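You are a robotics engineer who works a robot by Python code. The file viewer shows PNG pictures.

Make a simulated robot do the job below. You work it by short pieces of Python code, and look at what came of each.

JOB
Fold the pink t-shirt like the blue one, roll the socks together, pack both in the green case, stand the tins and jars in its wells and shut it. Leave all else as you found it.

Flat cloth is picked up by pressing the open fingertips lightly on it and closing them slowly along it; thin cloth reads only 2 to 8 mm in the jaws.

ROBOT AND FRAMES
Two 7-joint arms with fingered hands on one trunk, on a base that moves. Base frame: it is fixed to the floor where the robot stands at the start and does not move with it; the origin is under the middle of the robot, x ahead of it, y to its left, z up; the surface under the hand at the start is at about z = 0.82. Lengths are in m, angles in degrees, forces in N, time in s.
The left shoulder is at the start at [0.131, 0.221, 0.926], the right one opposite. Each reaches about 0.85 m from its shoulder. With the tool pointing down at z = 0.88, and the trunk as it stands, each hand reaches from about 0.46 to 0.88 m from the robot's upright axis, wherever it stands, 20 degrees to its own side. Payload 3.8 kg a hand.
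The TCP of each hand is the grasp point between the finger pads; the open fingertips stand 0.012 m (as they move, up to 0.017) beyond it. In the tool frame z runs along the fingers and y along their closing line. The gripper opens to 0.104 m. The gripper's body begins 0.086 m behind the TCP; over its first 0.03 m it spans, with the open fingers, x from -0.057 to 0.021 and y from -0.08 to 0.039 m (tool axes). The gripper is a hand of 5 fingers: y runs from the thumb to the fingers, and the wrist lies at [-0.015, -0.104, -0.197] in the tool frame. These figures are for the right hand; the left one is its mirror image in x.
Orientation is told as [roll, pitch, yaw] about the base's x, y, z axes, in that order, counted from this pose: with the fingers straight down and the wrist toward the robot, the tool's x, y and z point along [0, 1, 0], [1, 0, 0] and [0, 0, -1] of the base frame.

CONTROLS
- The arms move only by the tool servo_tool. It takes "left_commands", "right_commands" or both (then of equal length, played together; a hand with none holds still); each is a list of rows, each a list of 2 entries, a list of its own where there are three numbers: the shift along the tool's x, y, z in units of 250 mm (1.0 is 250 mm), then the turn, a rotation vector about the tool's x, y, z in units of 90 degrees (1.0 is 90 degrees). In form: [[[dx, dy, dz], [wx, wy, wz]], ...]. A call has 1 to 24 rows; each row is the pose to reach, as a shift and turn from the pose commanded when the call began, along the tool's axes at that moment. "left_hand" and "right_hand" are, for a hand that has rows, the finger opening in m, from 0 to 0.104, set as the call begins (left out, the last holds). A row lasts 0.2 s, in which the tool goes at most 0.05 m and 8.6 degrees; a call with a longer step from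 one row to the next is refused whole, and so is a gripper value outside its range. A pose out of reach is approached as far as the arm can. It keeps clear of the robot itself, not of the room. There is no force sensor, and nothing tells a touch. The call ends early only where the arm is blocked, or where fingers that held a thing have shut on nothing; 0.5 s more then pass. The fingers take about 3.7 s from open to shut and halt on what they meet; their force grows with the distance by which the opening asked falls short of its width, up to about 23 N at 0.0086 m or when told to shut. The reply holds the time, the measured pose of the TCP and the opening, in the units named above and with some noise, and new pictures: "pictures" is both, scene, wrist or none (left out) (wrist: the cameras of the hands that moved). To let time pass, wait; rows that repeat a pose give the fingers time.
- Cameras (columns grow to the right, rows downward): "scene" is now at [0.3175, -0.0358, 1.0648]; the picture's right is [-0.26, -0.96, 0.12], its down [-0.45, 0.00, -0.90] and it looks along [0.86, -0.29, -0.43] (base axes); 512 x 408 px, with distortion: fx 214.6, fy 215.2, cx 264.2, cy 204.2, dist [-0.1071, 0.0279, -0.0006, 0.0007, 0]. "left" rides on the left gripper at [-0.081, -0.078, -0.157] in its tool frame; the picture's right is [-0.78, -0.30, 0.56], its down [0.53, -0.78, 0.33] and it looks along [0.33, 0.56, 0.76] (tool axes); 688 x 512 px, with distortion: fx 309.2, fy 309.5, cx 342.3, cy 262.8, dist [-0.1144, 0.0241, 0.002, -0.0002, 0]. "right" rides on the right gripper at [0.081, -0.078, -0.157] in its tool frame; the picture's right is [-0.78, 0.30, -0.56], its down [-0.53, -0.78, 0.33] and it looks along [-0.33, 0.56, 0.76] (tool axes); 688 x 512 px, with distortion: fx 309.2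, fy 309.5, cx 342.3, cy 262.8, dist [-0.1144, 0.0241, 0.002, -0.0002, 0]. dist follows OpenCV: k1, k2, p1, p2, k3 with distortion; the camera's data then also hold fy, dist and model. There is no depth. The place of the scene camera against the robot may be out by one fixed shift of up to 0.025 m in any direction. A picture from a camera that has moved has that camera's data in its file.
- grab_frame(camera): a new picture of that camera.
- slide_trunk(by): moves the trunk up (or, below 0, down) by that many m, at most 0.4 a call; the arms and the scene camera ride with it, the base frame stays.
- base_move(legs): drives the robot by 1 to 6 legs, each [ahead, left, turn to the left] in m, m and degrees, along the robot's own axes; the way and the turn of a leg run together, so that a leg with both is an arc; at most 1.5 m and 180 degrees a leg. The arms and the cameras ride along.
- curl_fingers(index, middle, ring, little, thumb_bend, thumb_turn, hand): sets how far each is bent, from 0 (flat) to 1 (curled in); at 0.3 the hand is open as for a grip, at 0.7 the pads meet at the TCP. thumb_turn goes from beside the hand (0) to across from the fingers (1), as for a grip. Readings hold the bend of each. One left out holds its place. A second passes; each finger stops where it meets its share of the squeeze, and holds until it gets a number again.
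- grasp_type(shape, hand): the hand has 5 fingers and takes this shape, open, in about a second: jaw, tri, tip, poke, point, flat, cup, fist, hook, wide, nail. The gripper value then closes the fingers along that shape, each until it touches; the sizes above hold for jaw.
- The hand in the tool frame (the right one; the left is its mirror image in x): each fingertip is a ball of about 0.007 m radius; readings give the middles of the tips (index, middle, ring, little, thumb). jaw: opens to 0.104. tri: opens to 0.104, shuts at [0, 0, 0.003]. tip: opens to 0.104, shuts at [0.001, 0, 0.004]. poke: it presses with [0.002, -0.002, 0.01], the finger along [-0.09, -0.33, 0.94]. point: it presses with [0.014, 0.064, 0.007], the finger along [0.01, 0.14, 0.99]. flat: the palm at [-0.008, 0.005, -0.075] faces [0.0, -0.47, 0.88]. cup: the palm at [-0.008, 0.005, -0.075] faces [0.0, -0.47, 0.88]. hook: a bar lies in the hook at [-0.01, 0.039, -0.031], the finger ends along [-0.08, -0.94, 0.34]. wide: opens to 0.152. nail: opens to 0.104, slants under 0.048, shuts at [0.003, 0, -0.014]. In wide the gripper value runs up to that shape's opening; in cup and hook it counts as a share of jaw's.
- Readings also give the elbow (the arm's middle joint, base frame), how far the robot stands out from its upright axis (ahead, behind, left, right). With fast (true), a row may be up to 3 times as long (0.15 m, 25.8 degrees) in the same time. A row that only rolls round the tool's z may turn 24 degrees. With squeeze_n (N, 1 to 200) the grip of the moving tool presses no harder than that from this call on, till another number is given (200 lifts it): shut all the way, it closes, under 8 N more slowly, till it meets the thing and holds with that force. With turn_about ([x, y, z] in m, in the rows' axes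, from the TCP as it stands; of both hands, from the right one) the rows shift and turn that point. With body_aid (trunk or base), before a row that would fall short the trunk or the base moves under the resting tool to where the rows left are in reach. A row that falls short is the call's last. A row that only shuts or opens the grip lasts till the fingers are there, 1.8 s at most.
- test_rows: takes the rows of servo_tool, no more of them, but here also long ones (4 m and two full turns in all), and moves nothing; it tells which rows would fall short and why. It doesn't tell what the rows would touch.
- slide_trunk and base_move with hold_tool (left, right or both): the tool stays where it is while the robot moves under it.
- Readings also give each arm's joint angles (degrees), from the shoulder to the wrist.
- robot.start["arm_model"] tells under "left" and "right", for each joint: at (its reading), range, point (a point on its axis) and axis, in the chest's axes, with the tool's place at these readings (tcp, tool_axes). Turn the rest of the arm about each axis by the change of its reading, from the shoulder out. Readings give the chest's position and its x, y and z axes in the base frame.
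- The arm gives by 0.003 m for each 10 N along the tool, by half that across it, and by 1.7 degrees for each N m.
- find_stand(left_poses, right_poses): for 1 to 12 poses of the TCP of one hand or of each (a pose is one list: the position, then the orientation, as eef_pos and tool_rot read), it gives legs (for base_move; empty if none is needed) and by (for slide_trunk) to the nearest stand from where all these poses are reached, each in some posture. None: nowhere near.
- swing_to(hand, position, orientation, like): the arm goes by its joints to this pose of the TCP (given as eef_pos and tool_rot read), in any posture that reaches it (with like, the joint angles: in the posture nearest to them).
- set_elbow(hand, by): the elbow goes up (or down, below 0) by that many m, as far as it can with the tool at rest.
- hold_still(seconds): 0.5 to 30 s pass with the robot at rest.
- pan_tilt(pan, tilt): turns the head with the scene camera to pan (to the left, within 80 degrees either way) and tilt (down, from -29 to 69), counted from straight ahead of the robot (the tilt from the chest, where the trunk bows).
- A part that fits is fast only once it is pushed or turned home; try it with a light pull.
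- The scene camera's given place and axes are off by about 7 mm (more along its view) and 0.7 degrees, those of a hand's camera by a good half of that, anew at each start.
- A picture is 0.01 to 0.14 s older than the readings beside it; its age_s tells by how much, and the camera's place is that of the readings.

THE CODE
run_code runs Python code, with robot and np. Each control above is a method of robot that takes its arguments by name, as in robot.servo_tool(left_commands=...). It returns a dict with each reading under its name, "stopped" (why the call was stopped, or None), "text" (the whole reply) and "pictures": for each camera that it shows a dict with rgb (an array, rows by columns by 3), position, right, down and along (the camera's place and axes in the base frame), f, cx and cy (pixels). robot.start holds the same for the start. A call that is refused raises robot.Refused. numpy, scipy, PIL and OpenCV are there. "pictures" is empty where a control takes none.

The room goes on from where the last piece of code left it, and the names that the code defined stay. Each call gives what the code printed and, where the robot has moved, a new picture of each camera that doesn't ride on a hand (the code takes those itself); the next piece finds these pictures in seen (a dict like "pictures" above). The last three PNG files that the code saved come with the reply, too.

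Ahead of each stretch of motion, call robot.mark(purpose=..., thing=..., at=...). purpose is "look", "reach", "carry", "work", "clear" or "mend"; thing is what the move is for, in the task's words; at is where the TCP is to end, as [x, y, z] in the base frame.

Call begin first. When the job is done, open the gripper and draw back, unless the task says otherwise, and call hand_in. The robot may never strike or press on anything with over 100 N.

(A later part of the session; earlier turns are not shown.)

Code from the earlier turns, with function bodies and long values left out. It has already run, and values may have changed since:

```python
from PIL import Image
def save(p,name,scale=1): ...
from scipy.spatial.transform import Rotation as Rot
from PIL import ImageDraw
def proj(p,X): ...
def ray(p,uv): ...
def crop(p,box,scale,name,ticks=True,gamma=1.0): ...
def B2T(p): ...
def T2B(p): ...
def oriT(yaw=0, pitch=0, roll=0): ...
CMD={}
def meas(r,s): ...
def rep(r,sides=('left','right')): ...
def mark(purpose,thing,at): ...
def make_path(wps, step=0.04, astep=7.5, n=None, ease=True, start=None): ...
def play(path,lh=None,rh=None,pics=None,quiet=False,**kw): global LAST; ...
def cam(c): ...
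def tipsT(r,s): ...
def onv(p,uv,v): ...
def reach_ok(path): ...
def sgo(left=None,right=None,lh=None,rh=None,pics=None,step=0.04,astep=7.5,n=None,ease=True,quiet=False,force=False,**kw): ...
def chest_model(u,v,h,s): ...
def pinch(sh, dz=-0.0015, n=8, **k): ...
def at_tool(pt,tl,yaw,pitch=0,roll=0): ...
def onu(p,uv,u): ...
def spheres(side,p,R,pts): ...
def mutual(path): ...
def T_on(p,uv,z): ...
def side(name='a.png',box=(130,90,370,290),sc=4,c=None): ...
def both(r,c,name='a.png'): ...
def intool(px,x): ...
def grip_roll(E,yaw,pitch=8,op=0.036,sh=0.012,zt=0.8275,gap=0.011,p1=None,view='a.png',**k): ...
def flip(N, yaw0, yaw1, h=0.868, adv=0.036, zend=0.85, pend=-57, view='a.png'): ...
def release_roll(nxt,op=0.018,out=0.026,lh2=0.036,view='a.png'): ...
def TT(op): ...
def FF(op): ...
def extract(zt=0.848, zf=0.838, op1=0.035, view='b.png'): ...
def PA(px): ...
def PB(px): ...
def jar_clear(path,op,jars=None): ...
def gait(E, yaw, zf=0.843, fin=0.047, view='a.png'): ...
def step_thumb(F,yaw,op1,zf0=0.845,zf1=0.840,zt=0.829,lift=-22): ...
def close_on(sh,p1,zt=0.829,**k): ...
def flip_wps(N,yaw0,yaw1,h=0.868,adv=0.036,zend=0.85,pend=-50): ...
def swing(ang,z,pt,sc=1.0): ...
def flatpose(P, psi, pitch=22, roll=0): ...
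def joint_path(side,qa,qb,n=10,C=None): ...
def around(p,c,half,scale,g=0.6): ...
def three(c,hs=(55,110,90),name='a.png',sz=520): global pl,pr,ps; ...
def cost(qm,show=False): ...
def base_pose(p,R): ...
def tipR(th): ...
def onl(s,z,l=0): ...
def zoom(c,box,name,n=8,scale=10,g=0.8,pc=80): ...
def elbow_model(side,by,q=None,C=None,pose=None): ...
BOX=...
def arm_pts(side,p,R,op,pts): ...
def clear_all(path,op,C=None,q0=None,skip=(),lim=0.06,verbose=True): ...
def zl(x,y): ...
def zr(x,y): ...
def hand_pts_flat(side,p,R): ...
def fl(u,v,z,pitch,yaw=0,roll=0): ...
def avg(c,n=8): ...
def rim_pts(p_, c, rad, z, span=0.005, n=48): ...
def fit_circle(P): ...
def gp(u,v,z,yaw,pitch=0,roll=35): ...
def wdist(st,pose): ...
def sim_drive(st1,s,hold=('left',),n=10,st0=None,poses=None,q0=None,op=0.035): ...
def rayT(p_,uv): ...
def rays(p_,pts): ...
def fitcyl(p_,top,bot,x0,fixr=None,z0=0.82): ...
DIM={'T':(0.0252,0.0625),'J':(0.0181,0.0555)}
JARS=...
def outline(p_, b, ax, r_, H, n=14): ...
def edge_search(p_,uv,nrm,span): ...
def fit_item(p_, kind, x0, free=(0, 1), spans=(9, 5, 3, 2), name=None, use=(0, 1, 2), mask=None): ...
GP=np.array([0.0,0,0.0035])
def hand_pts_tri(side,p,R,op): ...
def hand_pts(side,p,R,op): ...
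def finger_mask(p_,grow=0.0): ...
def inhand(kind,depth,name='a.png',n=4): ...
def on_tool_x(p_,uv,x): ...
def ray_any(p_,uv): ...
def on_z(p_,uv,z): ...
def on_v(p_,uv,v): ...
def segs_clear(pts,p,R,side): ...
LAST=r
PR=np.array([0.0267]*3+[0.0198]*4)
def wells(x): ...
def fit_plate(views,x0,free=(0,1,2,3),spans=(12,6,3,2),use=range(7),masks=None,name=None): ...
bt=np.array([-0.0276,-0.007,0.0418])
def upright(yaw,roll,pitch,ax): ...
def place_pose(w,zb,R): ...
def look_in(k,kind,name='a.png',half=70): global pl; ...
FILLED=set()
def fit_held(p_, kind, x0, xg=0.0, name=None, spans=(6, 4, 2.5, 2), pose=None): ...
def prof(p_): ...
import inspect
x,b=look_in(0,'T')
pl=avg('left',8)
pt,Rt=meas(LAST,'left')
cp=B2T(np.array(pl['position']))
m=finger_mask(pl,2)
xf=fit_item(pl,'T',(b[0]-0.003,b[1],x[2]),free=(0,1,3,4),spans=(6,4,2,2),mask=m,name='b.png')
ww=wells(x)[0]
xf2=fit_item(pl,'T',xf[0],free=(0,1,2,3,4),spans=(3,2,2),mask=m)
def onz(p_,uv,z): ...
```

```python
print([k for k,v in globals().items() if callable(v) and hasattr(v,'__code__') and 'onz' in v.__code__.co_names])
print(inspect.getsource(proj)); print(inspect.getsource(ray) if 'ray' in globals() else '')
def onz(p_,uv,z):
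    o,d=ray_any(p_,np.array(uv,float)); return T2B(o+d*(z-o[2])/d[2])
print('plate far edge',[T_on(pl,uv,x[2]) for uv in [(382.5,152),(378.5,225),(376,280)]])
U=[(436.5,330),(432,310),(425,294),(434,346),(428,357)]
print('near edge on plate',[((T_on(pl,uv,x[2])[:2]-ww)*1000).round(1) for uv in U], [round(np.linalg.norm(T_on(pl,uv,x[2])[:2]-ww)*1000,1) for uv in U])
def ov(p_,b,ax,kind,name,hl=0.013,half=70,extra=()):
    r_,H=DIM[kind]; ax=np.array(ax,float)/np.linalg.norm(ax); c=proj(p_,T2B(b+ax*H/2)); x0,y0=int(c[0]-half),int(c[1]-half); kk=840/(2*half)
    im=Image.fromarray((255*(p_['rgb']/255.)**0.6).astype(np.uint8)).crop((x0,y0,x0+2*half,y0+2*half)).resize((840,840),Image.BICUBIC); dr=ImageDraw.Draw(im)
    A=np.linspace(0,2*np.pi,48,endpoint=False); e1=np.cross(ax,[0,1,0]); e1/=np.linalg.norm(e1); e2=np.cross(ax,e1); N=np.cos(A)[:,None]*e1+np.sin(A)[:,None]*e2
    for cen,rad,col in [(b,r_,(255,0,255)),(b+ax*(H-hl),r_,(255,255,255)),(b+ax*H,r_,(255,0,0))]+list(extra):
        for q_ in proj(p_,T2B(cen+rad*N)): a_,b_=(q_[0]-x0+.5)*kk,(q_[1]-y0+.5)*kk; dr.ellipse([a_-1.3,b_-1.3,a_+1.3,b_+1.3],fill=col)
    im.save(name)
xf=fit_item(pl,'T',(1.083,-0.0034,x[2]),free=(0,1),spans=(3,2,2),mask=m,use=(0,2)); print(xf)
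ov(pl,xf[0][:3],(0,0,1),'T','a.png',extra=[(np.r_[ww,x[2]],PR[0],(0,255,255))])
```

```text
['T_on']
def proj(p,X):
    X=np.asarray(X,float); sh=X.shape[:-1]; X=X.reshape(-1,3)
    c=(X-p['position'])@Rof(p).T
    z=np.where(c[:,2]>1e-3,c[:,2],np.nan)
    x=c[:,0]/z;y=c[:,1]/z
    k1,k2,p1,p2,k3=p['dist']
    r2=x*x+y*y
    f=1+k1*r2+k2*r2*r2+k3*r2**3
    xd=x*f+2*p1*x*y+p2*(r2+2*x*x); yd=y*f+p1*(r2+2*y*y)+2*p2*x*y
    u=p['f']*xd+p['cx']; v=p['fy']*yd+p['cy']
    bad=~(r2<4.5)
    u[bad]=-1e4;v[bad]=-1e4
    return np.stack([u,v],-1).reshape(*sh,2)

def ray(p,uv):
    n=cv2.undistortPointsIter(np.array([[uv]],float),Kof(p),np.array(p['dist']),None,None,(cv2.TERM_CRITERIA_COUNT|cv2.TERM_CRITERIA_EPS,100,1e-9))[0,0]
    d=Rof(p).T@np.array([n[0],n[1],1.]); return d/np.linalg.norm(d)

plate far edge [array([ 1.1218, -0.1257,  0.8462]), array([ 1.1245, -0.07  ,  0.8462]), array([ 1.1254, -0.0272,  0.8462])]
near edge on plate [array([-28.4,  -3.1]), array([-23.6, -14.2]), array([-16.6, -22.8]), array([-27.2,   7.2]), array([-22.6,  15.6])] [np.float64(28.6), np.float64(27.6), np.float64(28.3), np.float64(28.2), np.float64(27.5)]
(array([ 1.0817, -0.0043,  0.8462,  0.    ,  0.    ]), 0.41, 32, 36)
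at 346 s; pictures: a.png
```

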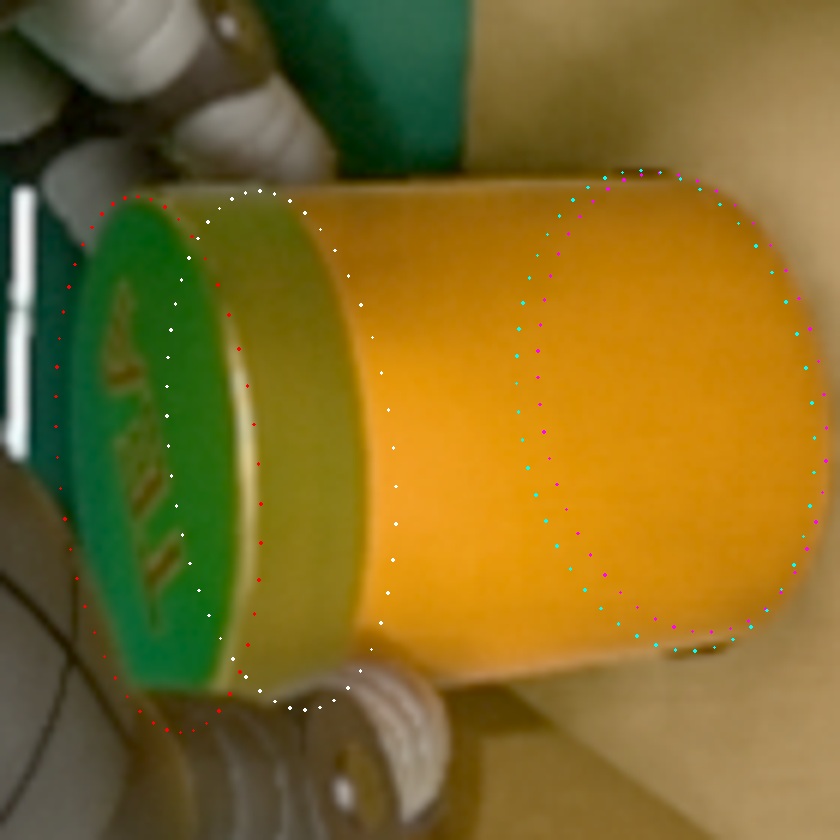

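```python
pt,Rt=meas(LAST,'left'); bnow=np.array([1.0817,-0.0040,0.8462]); bt_old=bt.copy(); bt=Rt.T@(bnow-pt); print(bt)
p,R=CMD['left']
for dy in (0,-4,-8):
    R2=Rot.from_euler('z',dy,degrees=True).as_matrix()@R
    pp=place_pose(ww,0.824,R2); print(dy,wdist((0.157,0,-31.6,0.01),pp),wdist((0.157,0,-31.6,0.01),place_pose(ww,0.85,R2))); clear_all({'left':[place_pose(ww,0.85,R2),pp]},0.045,lim=0.02)
```

```text
[-0.0284 -0.0095  0.0379]
0 0.5903738083114368 0.5954624148867486
left 2 rows err 0.000 mg 39 [121.  43. -81.  45.  64. -57. -22.] elb [0.66 0.16 0.97]
{'l:lid': (-0.003, 1, 'finger'), 'l:div': (0.011, 1, 'thumb')}
-4 0.5894578423889119 0.5945542884854169
left 2 rows err 0.000 mg 40 [120.  44. -80.  46.  67. -57. -27.] elb [0.66 0.16 0.97]
{'l:lid': (-0.002, 0, 'finger'), 'l:div': (0.01, 1, 'thumb')}
-8 0.5893472760478485 0.5944446700809319
left 2 rows err 0.000 mg 40 [120.  45. -78.  46.  71. -56. -33.] elb [0.66 0.17 0.97]
{'l:lid': (-0.0, 1, 'finger'), 'l:div': (0.009, 1, 'thumb')}
at 346 s; pictures: none, as the robot has not moved
```

```python
mark('mend','tea tin',(1.092,-0.007,0.872))
R2=Rot.from_euler('z',-6,degrees=True).as_matrix()@R
P2=place_pose(ww+np.array([0.0002,0.0]),0.8462+0.0045,R2)
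P1=(np.array([p[0]+0.0008,p[1]+0.0003,P2[0][2]-0.001]),R)
r=play({'left':[P1,P2]},quiet=True); rep(r,('left',))
x,b=look_in(0,'T'); print(b)
```

```text
t 346.9 stopped None stand [  0.157  -0.    -31.6  ] trunk [-0.052, 0.405]
  left p [ 1.0919 -0.0071  0.8979] ypr [-52.8   1.1  33.4] dev [-0.5  0.7 -0.3] gap 0.0437 q [122.8, 42.9, -77.8, 42.7, 69.1, -58.9, -31.8] elb [0.66 0.16 0.98]
plate [  1.3   2.8 846.1] deg -0.73 scale 1.0000 med 0.26 164 176
bottom - well (mm) [-0.5  0.3  4.3]
[ 1.0844 -0.002   0.8505]
at 347 s; pictures: scene, a.png
```

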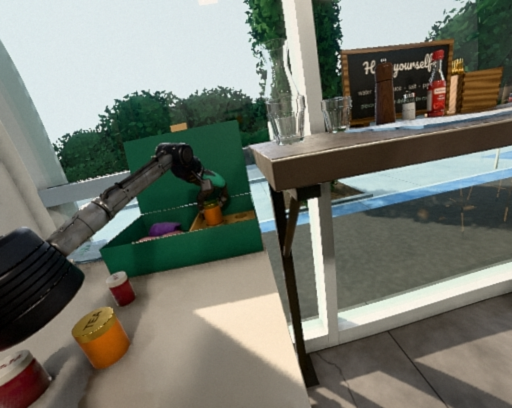

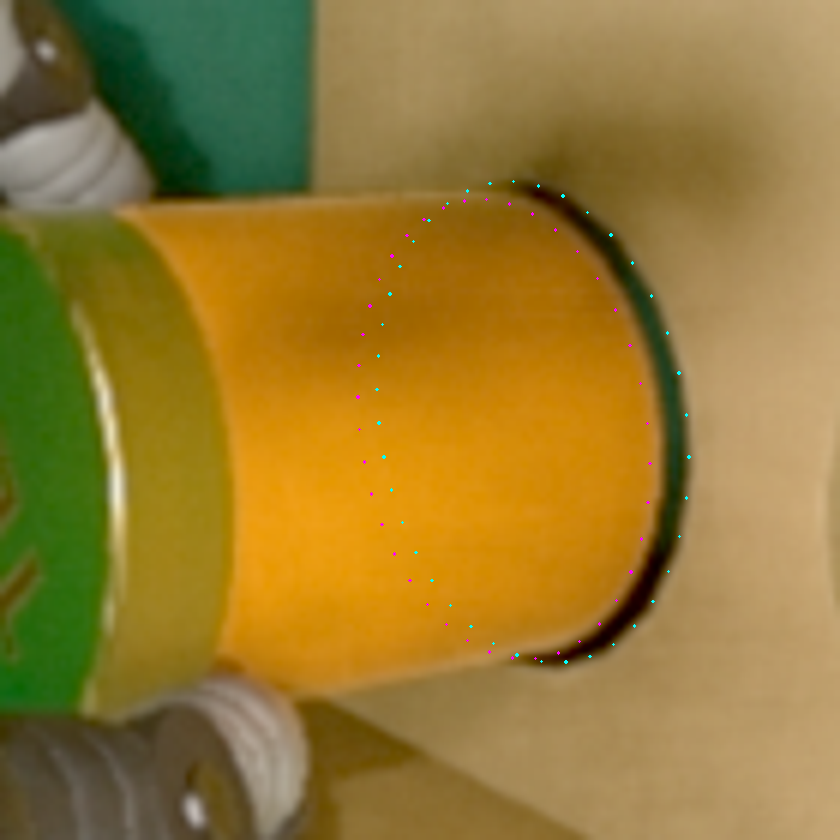

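```python
mark('carry','tea tin',(1.092,-0.007,0.872))
p,R=CMD['left']
r=sgo(left=[(p+np.array([0.0003,0.0005,-0.0065]),R)],n=2,quiet=True); rep(r,('left',))
x,b=look_in(0,'T'); print(b)
```

```text
t 347.7 stopped None stand [  0.157  -0.    -31.6  ] trunk [-0.052, 0.405]
  left p [ 1.0924 -0.0068  0.8917] ypr [-52.7   1.1  33.5] dev [-0.3  0.5  0. ] gap 0.0437 q [122.0, 43.4, -77.7, 43.6, 68.8, -58.4, -31.2] elb [0.66 0.16 0.98]
plate [  0.9   2.6 846.1] deg -0.73 scale 1.0000 med 0.27 155 165
bottom - well (mm) [ 0.5  0.9 -1.8]
[ 1.085  -0.0017  0.8442]
at 348 s; pictures: scene, a.png
```

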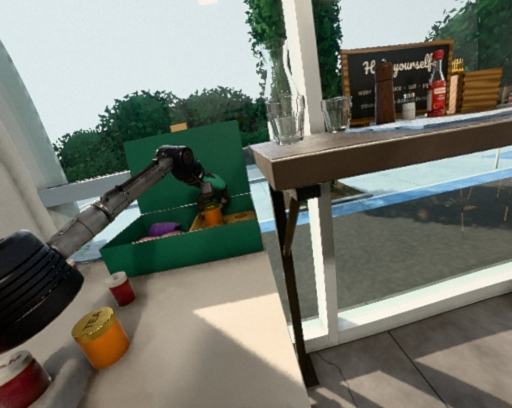

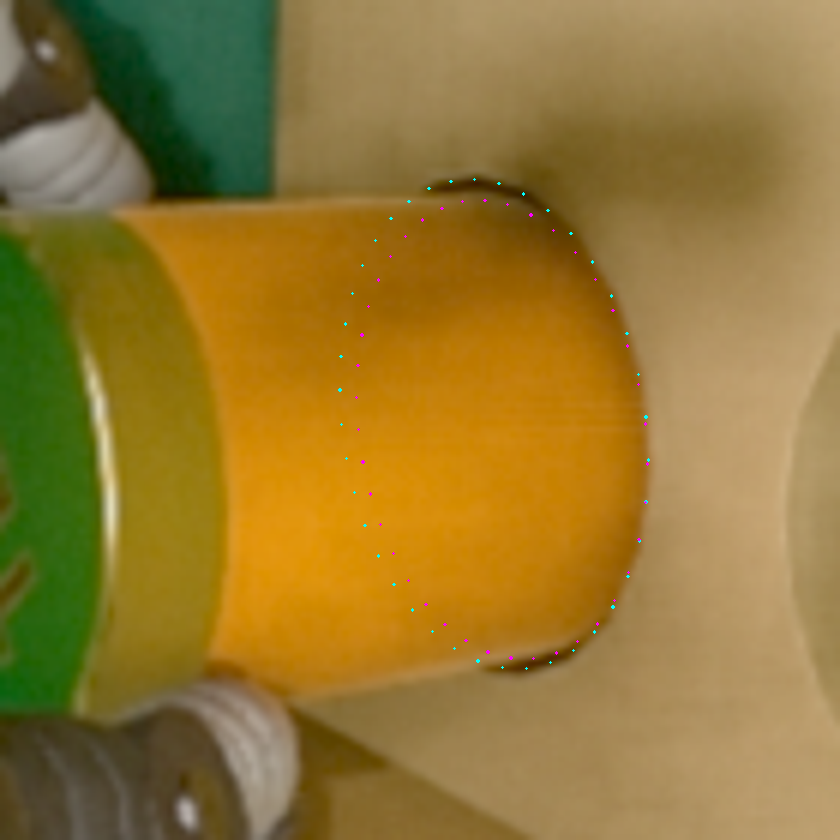

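```python
pt,Rt=meas(LAST,'left'); print('old model',pt+Rt@bt_old,'well',wells(x)[0])
p,R=CMD['left']
r=sgo(left=[(p+np.array([0.0,0.0,-0.017]),R)],n=3,quiet=True); rep(r,('left',))
x,b=look_in(0,'T'); print(b); print(LAST['left_fingertips'])
save(pl,'b.png')
```

```text
old model [ 1.0888 -0.002   0.8415] well [ 1.0845 -0.0026]
t 348.6 stopped None stand [  0.157  -0.    -31.6  ] trunk [-0.052, 0.405]
  left p [ 1.0924 -0.0068  0.8739] ypr [-52.7   1.1  33.5] dev [-0.3  0.5 -0.8] gap 0.0425 q [121.4, 44.8, -81.0, 45.6, 70.3, -56.1, -29.4] elb [0.66 0.16 0.97]
plate [  1.4   2.3 845.3] deg -0.67 scale 1.0000 med 0.26 146 167
bottom - well (mm) [  0.1   1.2 -18.8]
[ 1.085  -0.0017  0.8264]
[[-0.0096, 0.0259, 0.004], [0.0094, 0.0263, 0.004], [0.0252, -0.0037, -0.0659], [0.0371, -0.0055, -0.0715], [0.0007, -0.0346, 0.0025]]
at 349 s; pictures: scene, a.png, b.png
```

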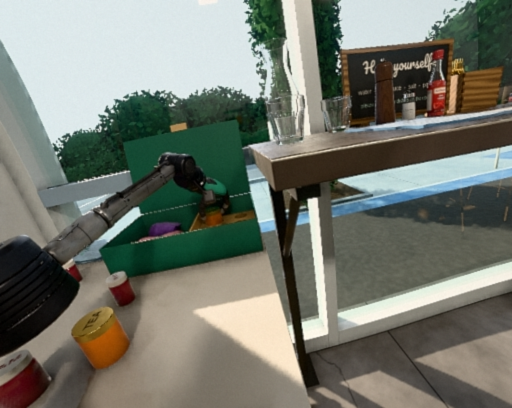

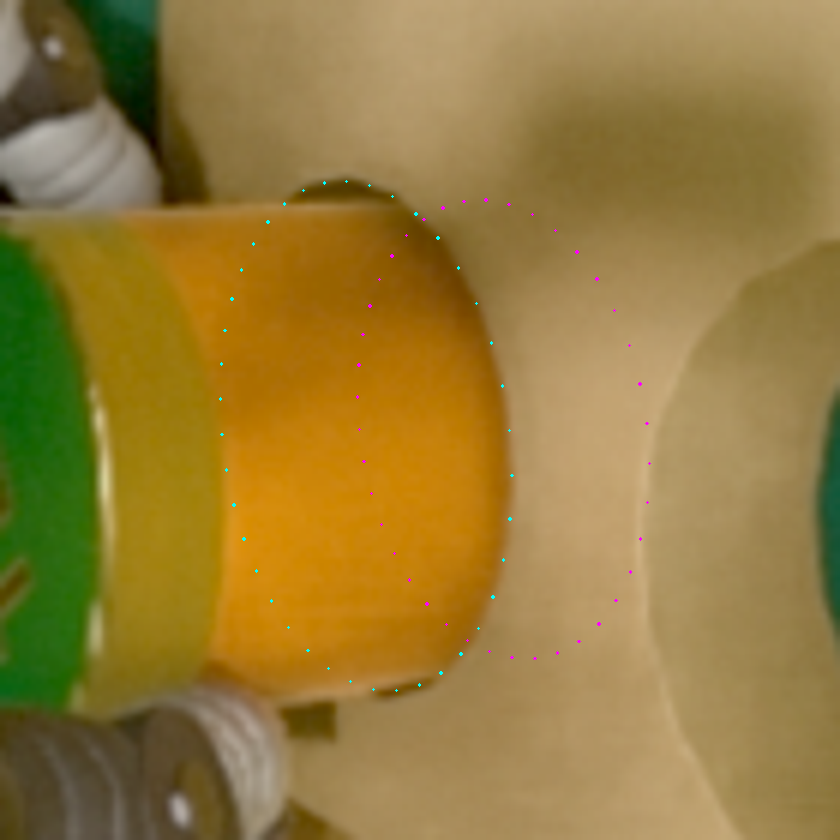

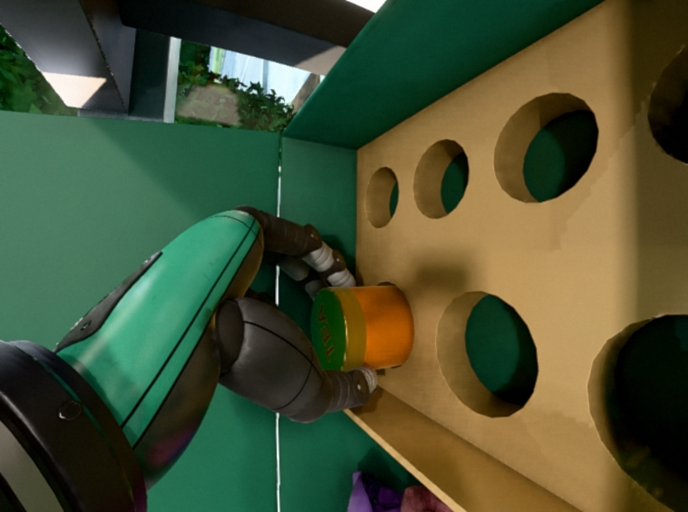

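```python
FILLED.add(0)
XP=np.array([0.0012,0.0024,0.8461,np.radians(-0.70),1.0]); print(wells(XP).round(4), GP)
JARS={k:(v[0]+0.002,v[1]+0.003,v[2],v[3]) for k,v in JARS.items()}
JARS['W0']=(*wells(XP)[0],0.0255,0.887)
BOX['right']=((0.899,-0.135,0.82),(1.14,-0.1262,0.902))
```

```text
[[ 1.0847 -0.0028]
 [ 1.0133 -0.0004]
 [ 0.9418  0.0021]
 [ 1.0903 -0.0851]
 [ 1.0372 -0.0832]
 [ 0.984  -0.0815]
 [ 0.9308 -0.0796]] [0.     0.     0.0035]
at 349 s; pictures: none, as the robot has not moved
```

```python
ST=(0.157,0,-31.6,0.01)
def hclear(pose,op,names=None,skip=()):
    c,rr=hand_pts('left',pose[0],pose[1],op); c=np.array(c); rr=np.array(rr); D={}
    for n,(u,v,rad,top) in JARS.items():
        if n not in skip: D[n]=(np.hypot(np.maximum(0,np.hypot(c[:,0]-u,c[:,1]-v)-rad),np.maximum(0,c[:,2]-top))-rr).min()
    for n,(lo,hi) in BOX.items():
        if n not in skip: D[n]=(np.linalg.norm(np.maximum(0,np.maximum(np.array(lo)-c,c-np.array(hi))),axis=1)-rr).min()
    k=min(D,key=D.get); return D[k],k,{n:round(float(d),3) for n,d in D.items() if d<0.012}
w3=wells(XP)[3]; res=[]
for yaw in range(-110,-20,10):
    for pitch in (-5,0,8,15,22):
        for roll in (20,28,35,42):
            P=gp(w3[0]+0.003,w3[1],0.8695,yaw,pitch,roll); d,k,D=hclear(P,0.042); res.append((round(d,4),yaw,pitch,roll,round(wdist(ST,P),3),D))
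res.sort(key=lambda t:-t[0])
for t in [t for t in res if t[4]<0.607][:25]: print(t)
```

```text
(np.float64(0.0022), -60, 22, 20, np.float64(0.593), {'right': 0.002, 'lid': 0.003})
(np.float64(0.0011), -70, 22, 28, np.float64(0.59), {'front': 0.011, 'right': 0.001, 'lid': 0.007})
(np.float64(0.0005), -50, 22, 20, np.float64(0.579), {'right': 0.003, 'lid': 0.0})
(np.float64(0.0002), -60, 22, 28, np.float64(0.574), {'front': 0.01, 'right': 0.0, 'lid': 0.004})
(np.float64(0.0002), -50, 22, 28, np.float64(0.565), {'front': 0.01, 'right': 0.0, 'lid': 0.001})
(np.float64(-0.0004), -50, 15, 20, np.float64(0.596), {'right': -0.0, 'lid': -0.0})
(np.float64(-0.001), -40, 22, 28, np.float64(0.563), {'front': 0.01, 'right': 0.001, 'lid': -0.001})
(np.float64(-0.0016), -40, 22, 20, np.float64(0.572), {'right': 0.004, 'lid': -0.002})
(np.float64(-0.0023), -30, 22, 28, np.float64(0.568), {'right': 0.002, 'lid': -0.002, 'beam': 0.003})
(np.float64(-0.0027), -40, 15, 20, np.float64(0.591), {'right': 0.001, 'lid': -0.003})
(np.float64(-0.0029), -30, 22, 20, np.float64(0.571), {'right': 0.006, 'lid': -0.003})
(np.float64(-0.0032), -70, 15, 28, np.float64(0.601), {'right': -0.003, 'lid': 0.007})
(np.float64(-0.0036), -30, 15, 28, np.float64(0.588), {'right': -0.002, 'lid': -0.004, 'beam': -0.002})
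(np.float64(-0.0037), -80, 15, 35, np.float64(0.598), {'W0': 0.011, 'front': 0.007, 'right': -0.004, 'lid': 0.011})
(np.float64(-0.0038), -40, 15, 28, np.float64(0.581), {'right': -0.004, 'lid': -0.002})
(np.float64(-0.0041), -90, 8, 42, np.float64(0.601), {'W0': 0.009, 'front': 0.002, 'right': -0.004})
(np.float64(-0.0041), -60, 15, 28, np.float64(0.588), {'right': -0.004, 'lid': 0.003})
(np.float64(-0.0041), -30, 15, 20, np.float64(0.592), {'right': 0.003, 'lid': -0.004, 'counter': 0.01})
(np.float64(-0.0042), -50, 15, 28, np.float64(0.581), {'right': -0.004, 'lid': 0.0})
(np.float64(-0.0062), -80, 22, 35, np.float64(0.591), {'W0': 0.007, 'front': -0.006, 'right': 0.002, 'lid': 0.012})
(np.float64(-0.0066), -70, 15, 35, np.float64(0.582), {'front': 0.006, 'right': -0.007, 'lid': 0.007})
(np.float64(-0.0072), -60, 22, 35, np.float64(0.56), {'front': -0.007, 'right': -0.003, 'lid': 0.005})
(np.float64(-0.0072), -50, 22, 35, np.float64(0.555), {'front': -0.007, 'right': -0.003, 'lid': 0.002})
(np.float64(-0.0074), -70, 22, 35, np.float64(0.572), {'front': -0.007, 'right': -0.001, 'lid': 0.008})
(np.float64(-0.0074), -40, 22, 35, np.float64(0.558), {'front': -0.007, 'right': -0.007, 'lid': -0.0})
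at 349 s; pictures: none, as the robot has not moved
```

```python
res=[]
for yaw in range(-100,-30,5):
    for pitch in (8,12):
        for roll in (20,24,28,32,36,40):
            out=[]
            for z in (0.872,0.878,0.884):
                P=gp(w3[0]+0.003,w3[1],z,yaw,pitch,roll); d,k,D=hclear(P,0.040); out.append(round(float(d),3))
            res.append((out[1],out,yaw,pitch,roll,round(float(wdist(ST,gp(w3[0]+0.003,w3[1],0.91,yaw,pitch,roll))),3),D))
res.sort(key=lambda t:-t[0])
for t in [t for t in res if t[5]<0.612][:22]: print(t)
print(LAST['trunk_travel'] if 'trunk_travel' in LAST else [k for k in LAST])
```

```text
(0.001, [-0.001, 0.001, 0.001], -90, 12, 40, 0.611, {'right': 0.001})
(-0.001, [-0.003, -0.001, -0.0], -85, 12, 40, 0.601, {'right': -0.0})
(-0.001, [-0.001, -0.001, -0.001], -45, 12, 20, 0.609, {'right': 0.003, 'lid': -0.001})
(-0.001, [-0.002, -0.001, -0.001], -45, 12, 24, 0.603, {'right': 0.002, 'lid': -0.001})
(-0.002, [-0.005, -0.002, -0.001], -80, 12, 36, 0.604, {'right': -0.001, 'lid': 0.012})
(-0.002, [-0.005, -0.002, -0.002], -80, 12, 40, 0.593, {'front': 0.012, 'right': -0.002, 'lid': 0.012})
(-0.002, [-0.004, -0.002, -0.001], -75, 12, 32, 0.608, {'right': -0.001, 'lid': 0.009})
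(-0.002, [-0.002, -0.002, 0.001], -55, 12, 24, 0.607, {'right': 0.001, 'lid': 0.002})
(-0.002, [-0.002, -0.002, 0.0], -50, 12, 24, 0.604, {'right': 0.001, 'lid': 0.0})
(-0.002, [-0.004, -0.002, -0.001], -45, 12, 28, 0.596, {'right': 0.0, 'lid': -0.001})
(-0.002, [-0.006, -0.002, -0.002], -40, 8, 28, 0.61, {'right': -0.001, 'lid': -0.002, 'counter': 0.003})
(-0.002, [-0.002, -0.002, -0.002], -40, 12, 20, 0.608, {'right': 0.004, 'lid': -0.002, 'counter': 0.008})
(-0.002, [-0.002, -0.002, -0.002], -40, 12, 24, 0.602, {'right': 0.003, 'lid': -0.002, 'counter': 0.007})
(-0.002, [-0.004, -0.002, -0.002], -40, 12, 28, 0.597, {'right': 0.001, 'lid': -0.002, 'counter': 0.012})
(-0.002, [-0.006, -0.002, -0.002], -40, 12, 32, 0.593, {'right': -0.001, 'lid': -0.002})
(-0.002, [-0.005, -0.002, -0.002], -35, 12, 32, 0.597, {'right': 0.0, 'lid': -0.002, 'beam': 0.003})
(-0.003, [-0.007, -0.003, -0.003], -80, 8, 36, 0.61, {'right': -0.003, 'lid': 0.011})
(-0.003, [-0.006, -0.003, -0.002], -75, 12, 36, 0.597, {'right': -0.002, 'lid': 0.009})
(-0.003, [-0.007, -0.003, -0.003], -75, 12, 40, 0.586, {'front': 0.012, 'right': -0.003, 'lid': 0.01})
(-0.003, [-0.005, -0.003, -0.001], -70, 12, 32, 0.602, {'right': -0.001, 'lid': 0.007})
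(-0.003, [-0.004, -0.003, -0.0], -65, 12, 28, 0.607, {'right': -0.0, 'lid': 0.005})
(-0.003, [-0.004, -0.003, -0.001], -60, 12, 28, 0.602, {'right': -0.001, 'lid': 0.003})
['stopped', 'text', 'time_s', 'left_eef_pos', 'left_tool_rot', 'left_finger_gap', 'left_shape', 'left_bend', 'left_fingertips', 'left_joint angles', 'left_elbow', 'right_eef_pos', 'right_tool_rot', 'right_finger_gap', 'right_shape', 'right_bend', 'right_fingertips', 'right_joint angles', 'right_elbow', "left joints allow a turn about the tool's z of", 'trunk travel left (down, up)', 'robot x, y, heading', 'stands out', 'chest position', 'chest axes', 'head pan, tilt', 'pictures']
at 349 s; pictures: none, as the robot has not moved
```

```python
p,R=CMD['left']; j=JARS['JAM4']
for yaw in (-45,-30,-15,0):
    G=gp(j[0],j[1],0.8645,yaw,10,30); PG=(G[0]+[0,0,0.04],G[1])
    wps=[(p+[-0.004,0,0.035],R),gp(1.03,0.08,0.975,(yaw-53*2)/3,4,33),gp(0.96,0.36,0.965,yaw-4,9,30),PG,G]
    path=make_path({'left':wps}); print(yaw,round(float(wdist(ST,G)),3)); clear_all(path,0.058,skip=('table','W0'),lim=0.03)
```

```text
-45 0.554
left 17 rows err 0.000 mg 35 [132. 105. -84.  64. 101. -60. -68.] elb [0.49 0.39 0.93]
{'l:lid': (-0.004, 0, 'finger'), 'l:lid2': (0.026, 0, 'finger'), 'l:div': (0.013, 0, 'thumb'), 'l:JAM4': (0.01, 15, 'thumb')}
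-30 0.526
left 17 rows err 0.000 mg 33 [133. 107. -86.  75.  82. -55. -42.] elb [0.48 0.4  0.92]
{'l:lid': (-0.004, 0, 'finger'), 'l:lid2': (0.026, 0, 'finger'), 'l:div': (0.013, 0, 'thumb'), 'l:JAM4': (0.01, 15, 'thumb')}
-15 0.508
left 17 rows err 0.000 mg 32 [133. 106. -88.  81.  63. -57. -16.] elb [0.48 0.4  0.92]
{'l:lid': (-0.004, 0, 'finger'), 'l:lid2': (0.026, 0, 'finger'), 'l:div': (0.013, 0, 'thumb'), 'l:JAM4': (0.01, 15, 'thumb')}
0 0.503
left 17 rows err 0.000 mg 31 [134. 103. -90.  82.  48. -65.   4.] elb [0.5  0.39 0.93]
{'l:lid': (-0.004, 0, 'finger'), 'l:lid2': (0.026, 0, 'finger'), 'l:div': (0.013, 0, 'thumb'), 'l:JAM4': (0.01, 15, 'thumb')}
at 349 s; pictures: none, as the robot has not moved
```

```python
p,R=CMD['left']; j=JARS['JAM4']; yaw=-30
mark('clear','tea tin',(1.085,-0.003,0.91))
p1=p-0.0045*R[:,1]
r=play({'left':[(p,R),(p1,R),(p1+[-0.001,0,0.010],R),(p1+[-0.004,0.001,0.033],R)]},lh=0.060,quiet=True); rep(r,('left',))
pl=cam('left'); save(pl,'a.png')
```

```text
t 350.8 stopped None stand [  0.157  -0.    -31.6  ] trunk [-0.052, 0.405]
  left p [ 1.0856 -0.0022  0.9071] ypr [-52.7   1.1  33.4] dev [-0.3  0.6 -0.5] gap 0.0611 q [124.3, 45.0, -79.5, 46.0, 69.8, -60.0, -30.3] elb [0.66 0.17 0.98]
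at 351 s; pictures: scene, a.png
```

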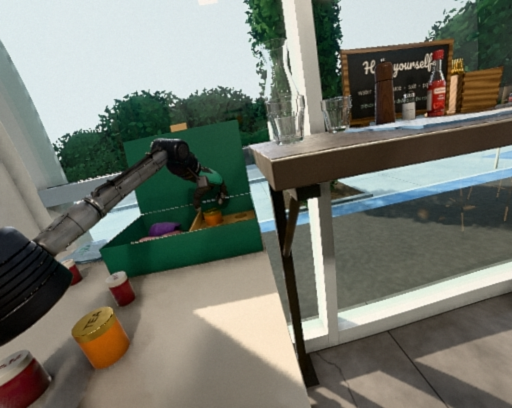

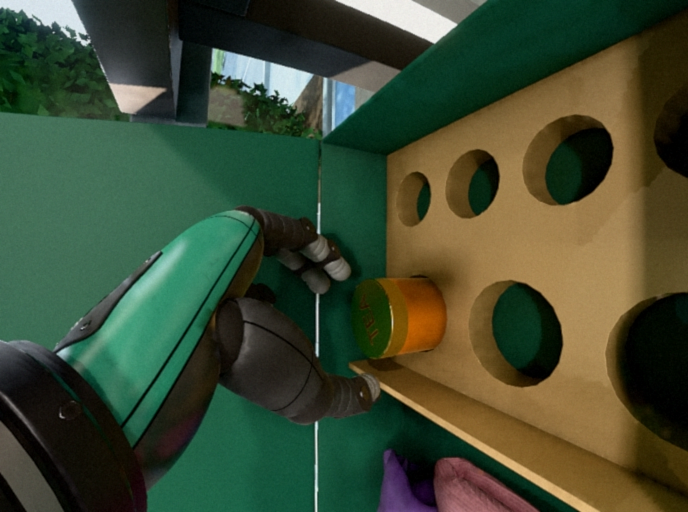

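```python
j=JARS['JAM4']; yaw=-30
G=gp(j[0],j[1],0.8645,yaw,10,30); PG=(G[0]+[0,0,0.035],G[1])
wps=[gp(1.04,0.07,0.965,-47,3,33),gp(0.96,0.36,0.955,yaw-4,9,30),PG]
path=make_path({'left':wps}); clear_all(path,0.058,skip=('table',),lim=0.03)
mark('reach','jam jar',G[0])
r=sgo(left=wps,lh=0.058,quiet=True); rep(r,('left',))
pl=avg('left',4); xf=fit_item(pl,'J',(j[0],j[1],0.82),mask=finger_mask(pl,2),name='b.png'); print(xf); save(pl,'a.png')
```

```text
left 14 rows err 0.000 mg 36 [132. 105. -80.  73.  81. -60. -42.] elb [0.49 0.39 0.93]
{'l:W0': (0.021, 0, 'finger'), 'l:lid': (0.011, 0, 'finger'), 'l:JAM4': (0.018, 13, 'thumb')}
t 354.2 stopped None stand [  0.157  -0.    -31.6  ] trunk [-0.052, 0.405]
  left p [0.9437 0.4527 0.9017] ypr [-30.    9.9  29.9] dev [-0.7  0.9 -0.8] gap 0.057 q [132.4, 104.7, -80.0, 72.5, 81.1, -60.0, -42.3] elb [0.49 0.39 0.93]
(array([0.9477, 0.4527, 0.82  , 0.    , 0.    ]), 0.44, 47, 60)
at 354 s; pictures: scene, b.png, a.png
```

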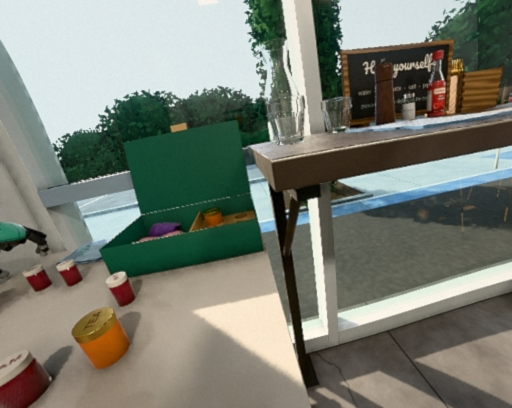

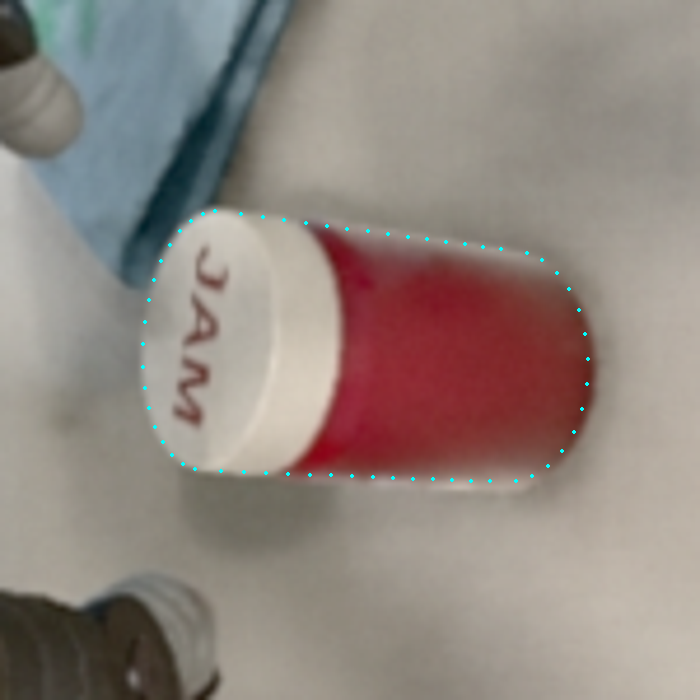

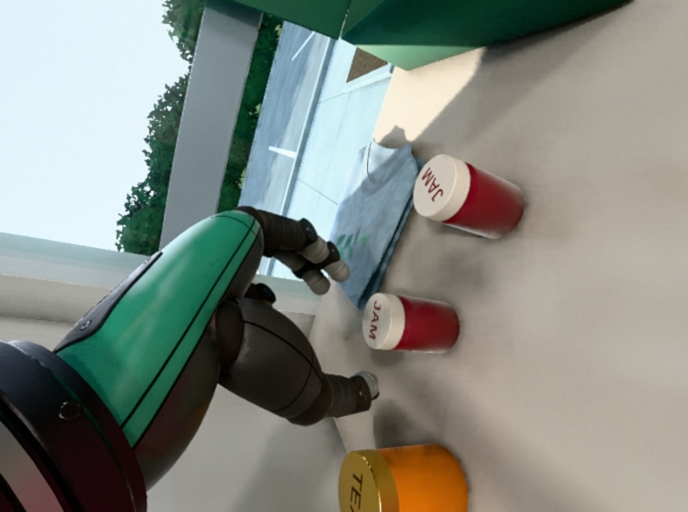

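```python
VJ0=pl; XJ0=xf[0].copy()
G=gp(xf[0][0],xf[0][1],0.862,-30,10,30); G=(G[0]+0.0015*G[1][:,1],G[1])
r=sgo(left=[G],n=3,quiet=True); rep(r,('left',))
VJ1=avg('left',4); m=finger_mask(VJ1,2)
x1=fit_item(VJ1,'J',XJ0[:3],mask=m,name='b.png',spans=(5,3,2)); print(x1)
print(fit_item(VJ1,'J',XJ0[:3],free=(0,1,2),mask=m,spans=(5,3,2)))
print(fit_item(VJ0,'J',XJ0[:3],free=(0,1,2),mask=finger_mask(VJ1,2),spans=(5,3,2)))
print(tipsT(LAST,'left'))
```

```text
t 355.2 stopped None stand [  0.157  -0.    -31.6  ] trunk [-0.052, 0.405]
  left p [0.9471 0.4509 0.8645] ypr [-30.1   9.9  29.9] dev [-0.5  0.2 -0.7] gap 0.057 q [130.3, 106.9, -85.1, 74.4, 83.6, -53.6, -41.6] elb [0.48 0.4  0.93]
(array([0.9461, 0.4516, 0.82  , 0.    , 0.    ]), 0.29, 48, 57)
(array([0.9463, 0.4516, 0.8199, 0.    , 0.    ]), 0.3, 48, 57)
(array([0.946 , 0.4517, 0.8211, 0.    , 0.    ]), 0.26, 51, 60)
[[0.9763 0.428  0.8634]
 [0.9827 0.442  0.8717]
 [0.9288 0.4549 0.9227]
 [0.9294 0.4622 0.9337]
 [0.9165 0.4703 0.8551]]
at 355 s; pictures: scene, b.png
```

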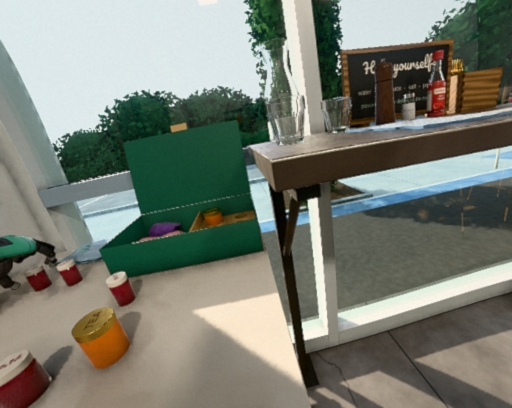

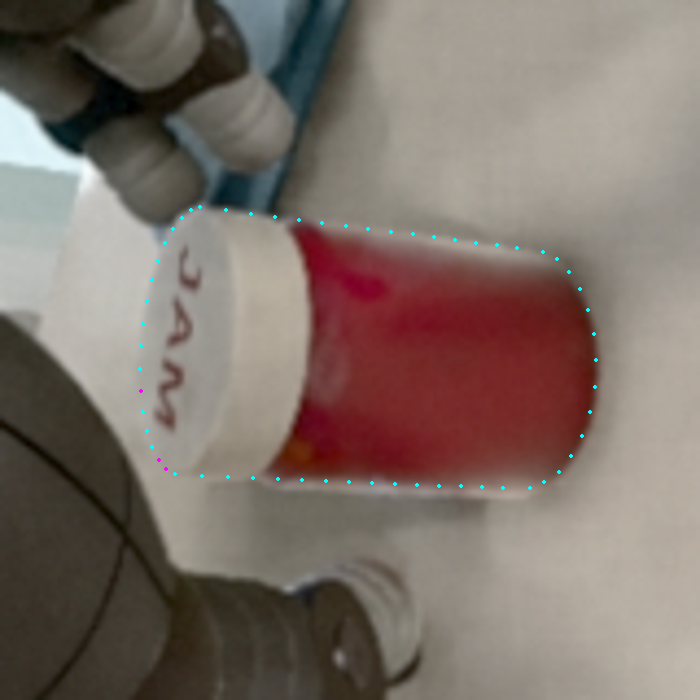

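```python
r=play({'left':[CMD['left']]},lh=0.0,quiet=True,squeeze_n=12); rep(r,('left',))
VJ2=avg('left',4); m=finger_mask(VJ2,2); pt,Rt=meas(LAST,'left')
x2=fit_item(VJ2,'J',x1[0][:3],free=(0,1,3,4),mask=m,name='b.png',spans=(7,4,2)); print(x2,np.degrees(x2[0][3:]))
print(fit_item(VJ2,'J',x2[0][:3],free=(0,1),mask=m,spans=(4,2)))
print(LAST['left_fingertips']); PT2=(pt,Rt)
```

```text
t 357.2 stopped None stand [  0.157  -0.    -31.6  ] trunk [-0.052, 0.405]
  left p [0.9471 0.4508 0.8648] ypr [-30.1   9.9  29.9] dev [-0.5  0.1 -0.4] gap 0.0292 q [130.3, 106.9, -85.0, 74.4, 83.6, -53.6, -41.6] elb [0.48 0.4  0.93]
(array([ 0.9451,  0.4526,  0.82  , -0.0096, -0.0023]), 0.43, 36, 47) [-0.5518 -0.1308]
(array([0.945 , 0.4525, 0.82  , 0.    , 0.    ]), 0.46, 35, 48)
[[-0.009, 0.0209, 0.0038], [0.0086, 0.0208, 0.0046], [0.0253, -0.0076, -0.062], [0.0356, -0.0074, -0.0682], [-0.0001, -0.0247, 0.0035]]
at 357 s; pictures: scene, b.png
```

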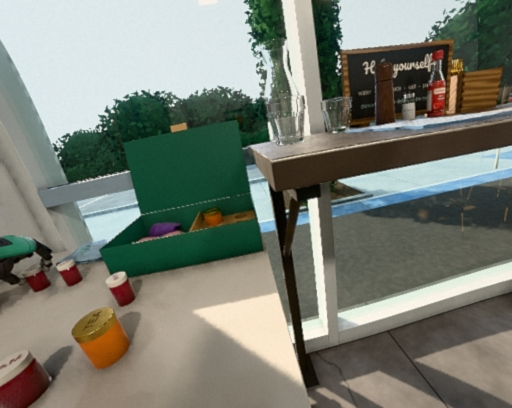

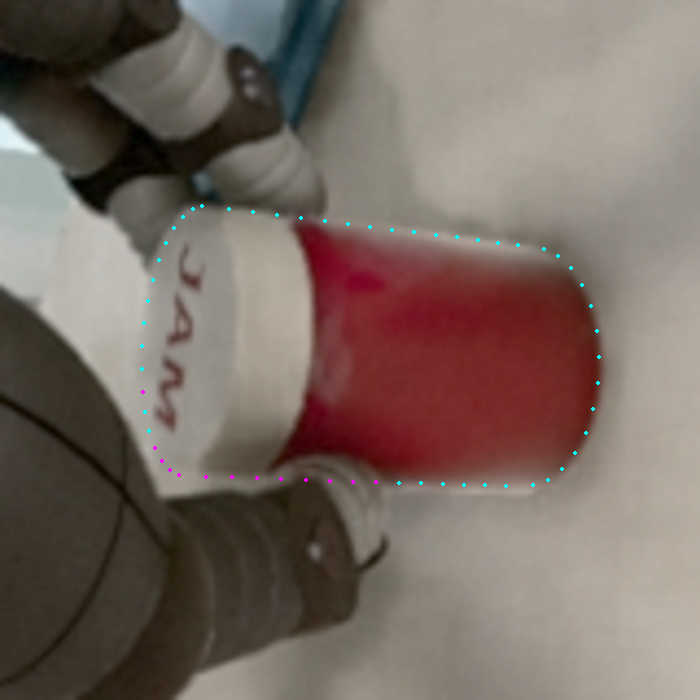

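```python
pt,Rt=PT2; bt=Rt.T@(np.array([0.945,0.4525,0.8203])-pt); at_=Rt.T@np.array([0,0,1.]); print(bt)
JARS.pop('JAM4')
CAMT=Rt.T@(B2T(np.array(VJ2['position'],float))-pt); print(CAMT)
def rayT(R):
    d=R@(bt-CAMT); return d/np.linalg.norm(d)
def jp(u,v,zb,yaw,pitch=10,roll=30): return place_pose((u,v),zb,oriT(yaw,pitch,roll))
def jclear(path,kind):
    r_,H=DIM[kind]; out={}
    for i,(p,R) in enumerate(path['left']):
        b=p+R@bt
        for n,(u,v,rad,top) in JARS.items():
            d=np.hypot(max(0,np.hypot(b[0]-u,b[1]-v)-rad-r_),max(0,b[2]-top))
            if d<out.get(n,(0.03,))[0]: out[n]=(round(float(d),3),i)
        for n,(lo,hi) in BOX.items():
            if n=='table': continue
            e=np.maximum(0,np.maximum(np.array(lo[:2])-b[:2],b[:2]-np.array(hi[:2]))); d=np.hypot(max(0,np.linalg.norm(e)-r_),max(0,b[2]-hi[2],lo[2]-b[2]-H))
            if d<out.get(n,(0.03,))[0]: out[n]=(round(float(d),3),i)
    print('item',out)
R3=oriT(-65,10,30); d=rayT(R3); print('ray',d)
A=np.r_[w3,XP[2]]-d*(0.010/-d[2]); print(A)
wps=[jp(0.945,0.4525,0.855,-30),jp(0.968,0.38,0.915,-34),jp(1.01,0.2,0.93,-45),jp(1.045,-0.04,0.915,-60),jp(1.068,-0.082,0.878,-65),jp(*A,-65)]
path=make_path({'left':wps}); clear_all(path,0.03,skip=('table',),lim=0.03); jclear(path,'J'); print([round(float(wdist(ST,w_)),3) for w_ in wps])
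```

```text
[-0.0212 -0.0103  0.0378]
[-0.0817 -0.0766 -0.1566]
ray [ 0.8092 -0.0829 -0.5816]
[ 1.0764 -0.0836  0.8561]
left 18 rows err 0.000 mg 37 [121.  42. -76.  46.  82. -51. -39.] elb [0.66 0.15 0.97]
{'l:right': (0.006, 17, 'finger'), 'l:lid': (0.022, 17, 'finger'), 'l:counter': (0.026, 16, 'finger')}
item {'left': (0.028, 7), 'W0': (0.03, 15), 'right': (0.024, 17), 'lid': (0.029, 17)}
[0.533, 0.534, 0.526, 0.563, 0.586, 0.589]
at 357 s; pictures: none, as the robot has not moved
```

```python
mark('carry','jam jar',jp(*w3,0.826,-65)[0])
r=sgo(left=wps,quiet=True); rep(r,('left',))
x,b=look_in(3,'J',half=60); print(b)
def vs(p0,p1,kind,name='b.png'):
    pt,Rt=meas(LAST,'left'); c=proj(p1,T2B(pt+Rt@(bt+at_*DIM[kind][1]/2))); x0,y0=int(c[0]-75),int(c[1]-50)
    ims=[Image.fromarray((255*(q['rgb']/255.)**0.6).astype(np.uint8)).crop((x0,y0,x0+150,y0+100)).resize((900,600),Image.BICUBIC) for q in (p0,p1)]
    im=Image.new('RGB',(900,1200)); im.paste(ims[0],(0,0)); im.paste(ims[1],(0,600)); dr=ImageDraw.Draw(im)
    P,N,K,ax=outline(p1,pt+Rt@bt,Rt@at_,*DIM[kind])
    for q_ in proj(p1,T2B(P)):
        for o in (0,600): a_,b_=(q_[0]-x0+.5)*6,(q_[1]-y0+.5)*6+o; dr.ellipse([a_-1.3,b_-1.3,a_+1.3,b_+1.3],fill=(0,255,255))
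    im.save(name)
vs(VJ2,pl,'J')
```

```text
t 361.3 stopped None stand [  0.157  -0.    -31.6  ] trunk [-0.052, 0.405]
  left p [ 1.0767 -0.0857  0.9007] ypr [-65.   10.1  30. ] dev [-0.3  0.5  0.1] gap 0.0278 q [120.6, 42.6, -76.7, 46.2, 82.6, -51.1, -38.9] elb [0.66 0.15 0.97]
plate [  1.2   3.1 846.3] deg -0.60 scale 1.0000 med 0.23 104 107
bottom - well (mm) [-14.3   0.9   9.9]
[ 1.0762 -0.0832  0.8562]
at 361 s; pictures: scene, a.png, b.png
```

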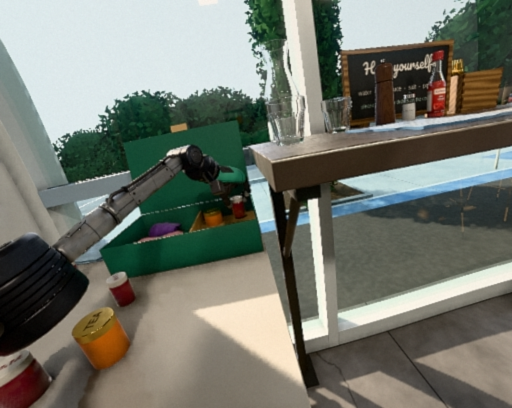

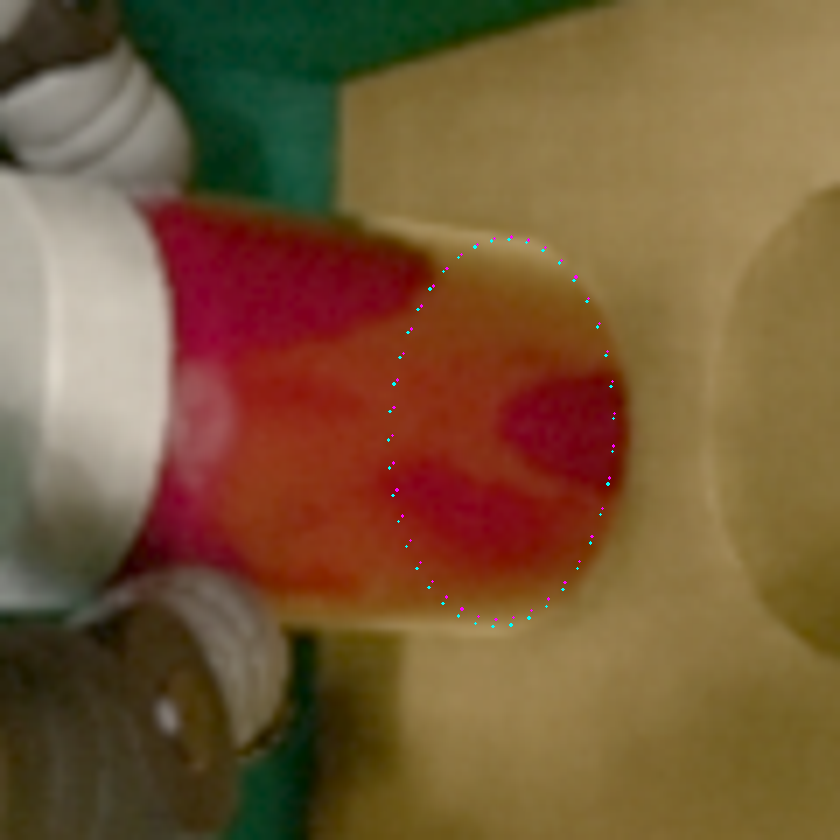

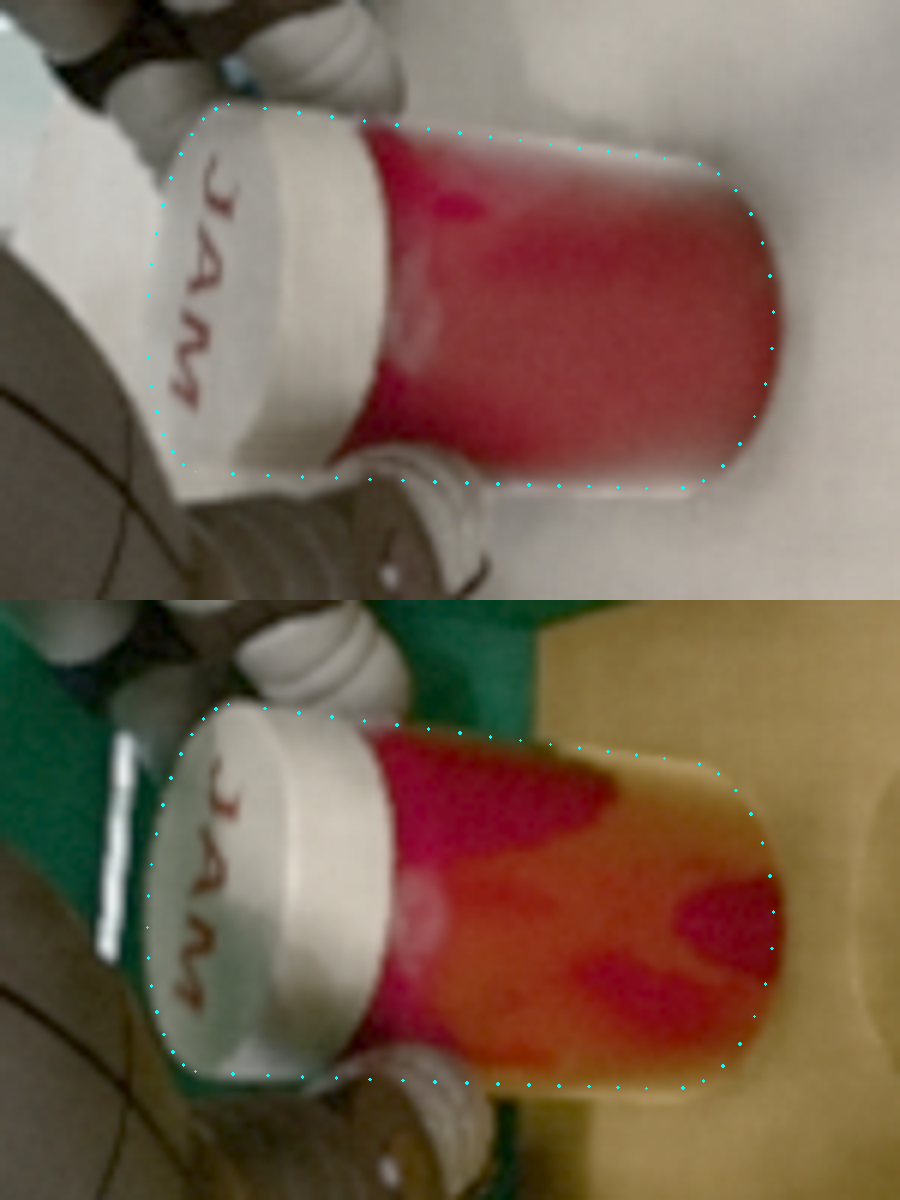

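```python
pt,Rt=meas(LAST,'left'); d=rayT(Rt); h=np.r_[d[:2],0]/np.linalg.norm(d[:2]); lat=np.array([-h[1],h[0],0])
bt=bt+Rt.T@(-0.002*h+0.0005*lat); ww=wells(x)[3]; C0=np.r_[ww,x[2]]+0.0005*h
dv=pt-CMD['left'][0]; print(dv)
def onray(s): return jp(*(C0+d*s-[0,0,0]),-65)
pth={'left':[onray(-0.011),onray(-0.003),onray(0.003)]}
clear_all(pth,0.03,skip=('table',),lim=0.03)
r=play(pth,quiet=True); rep(r,('left',))
x,b=look_in(3,'J',half=60); print(b); vs(VJ2,pl,'J')
```

```text
[-0.0003  0.0005  0.0001]
left 3 rows err 0.000 mg 31 [120.  36. -75.  34.  86. -50. -47.] elb [0.67 0.12 0.97]
{'l:right': (-0.0, 2, 'finger'), 'l:lid': (0.003, 2, 'finger'), 'l:lid2': (0.023, 2, 'finger'), 'l:W0': (0.029, 2, 'thumb')}
t 362.5 stopped None stand [  0.157  -0.    -31.6  ] trunk [-0.052, 0.405]
  left p [ 1.0953 -0.0877  0.888 ] ypr [-65.  10.  30.] dev [-0.6  0.1 -1.1] gap 0.0278 q [119.9, 36.7, -74.8, 34.6, 85.1, -49.9, -46.5] elb [0.67 0.12 0.97]
plate [  1.6   3.3 846. ] deg -0.67 scale 1.0000 med 0.23 84 85
bottom - well (mm) [ 2.  -0.3 -2.5]
[ 1.0928 -0.0844  0.8435]
at 362 s; pictures: scene, a.png, b.png
```

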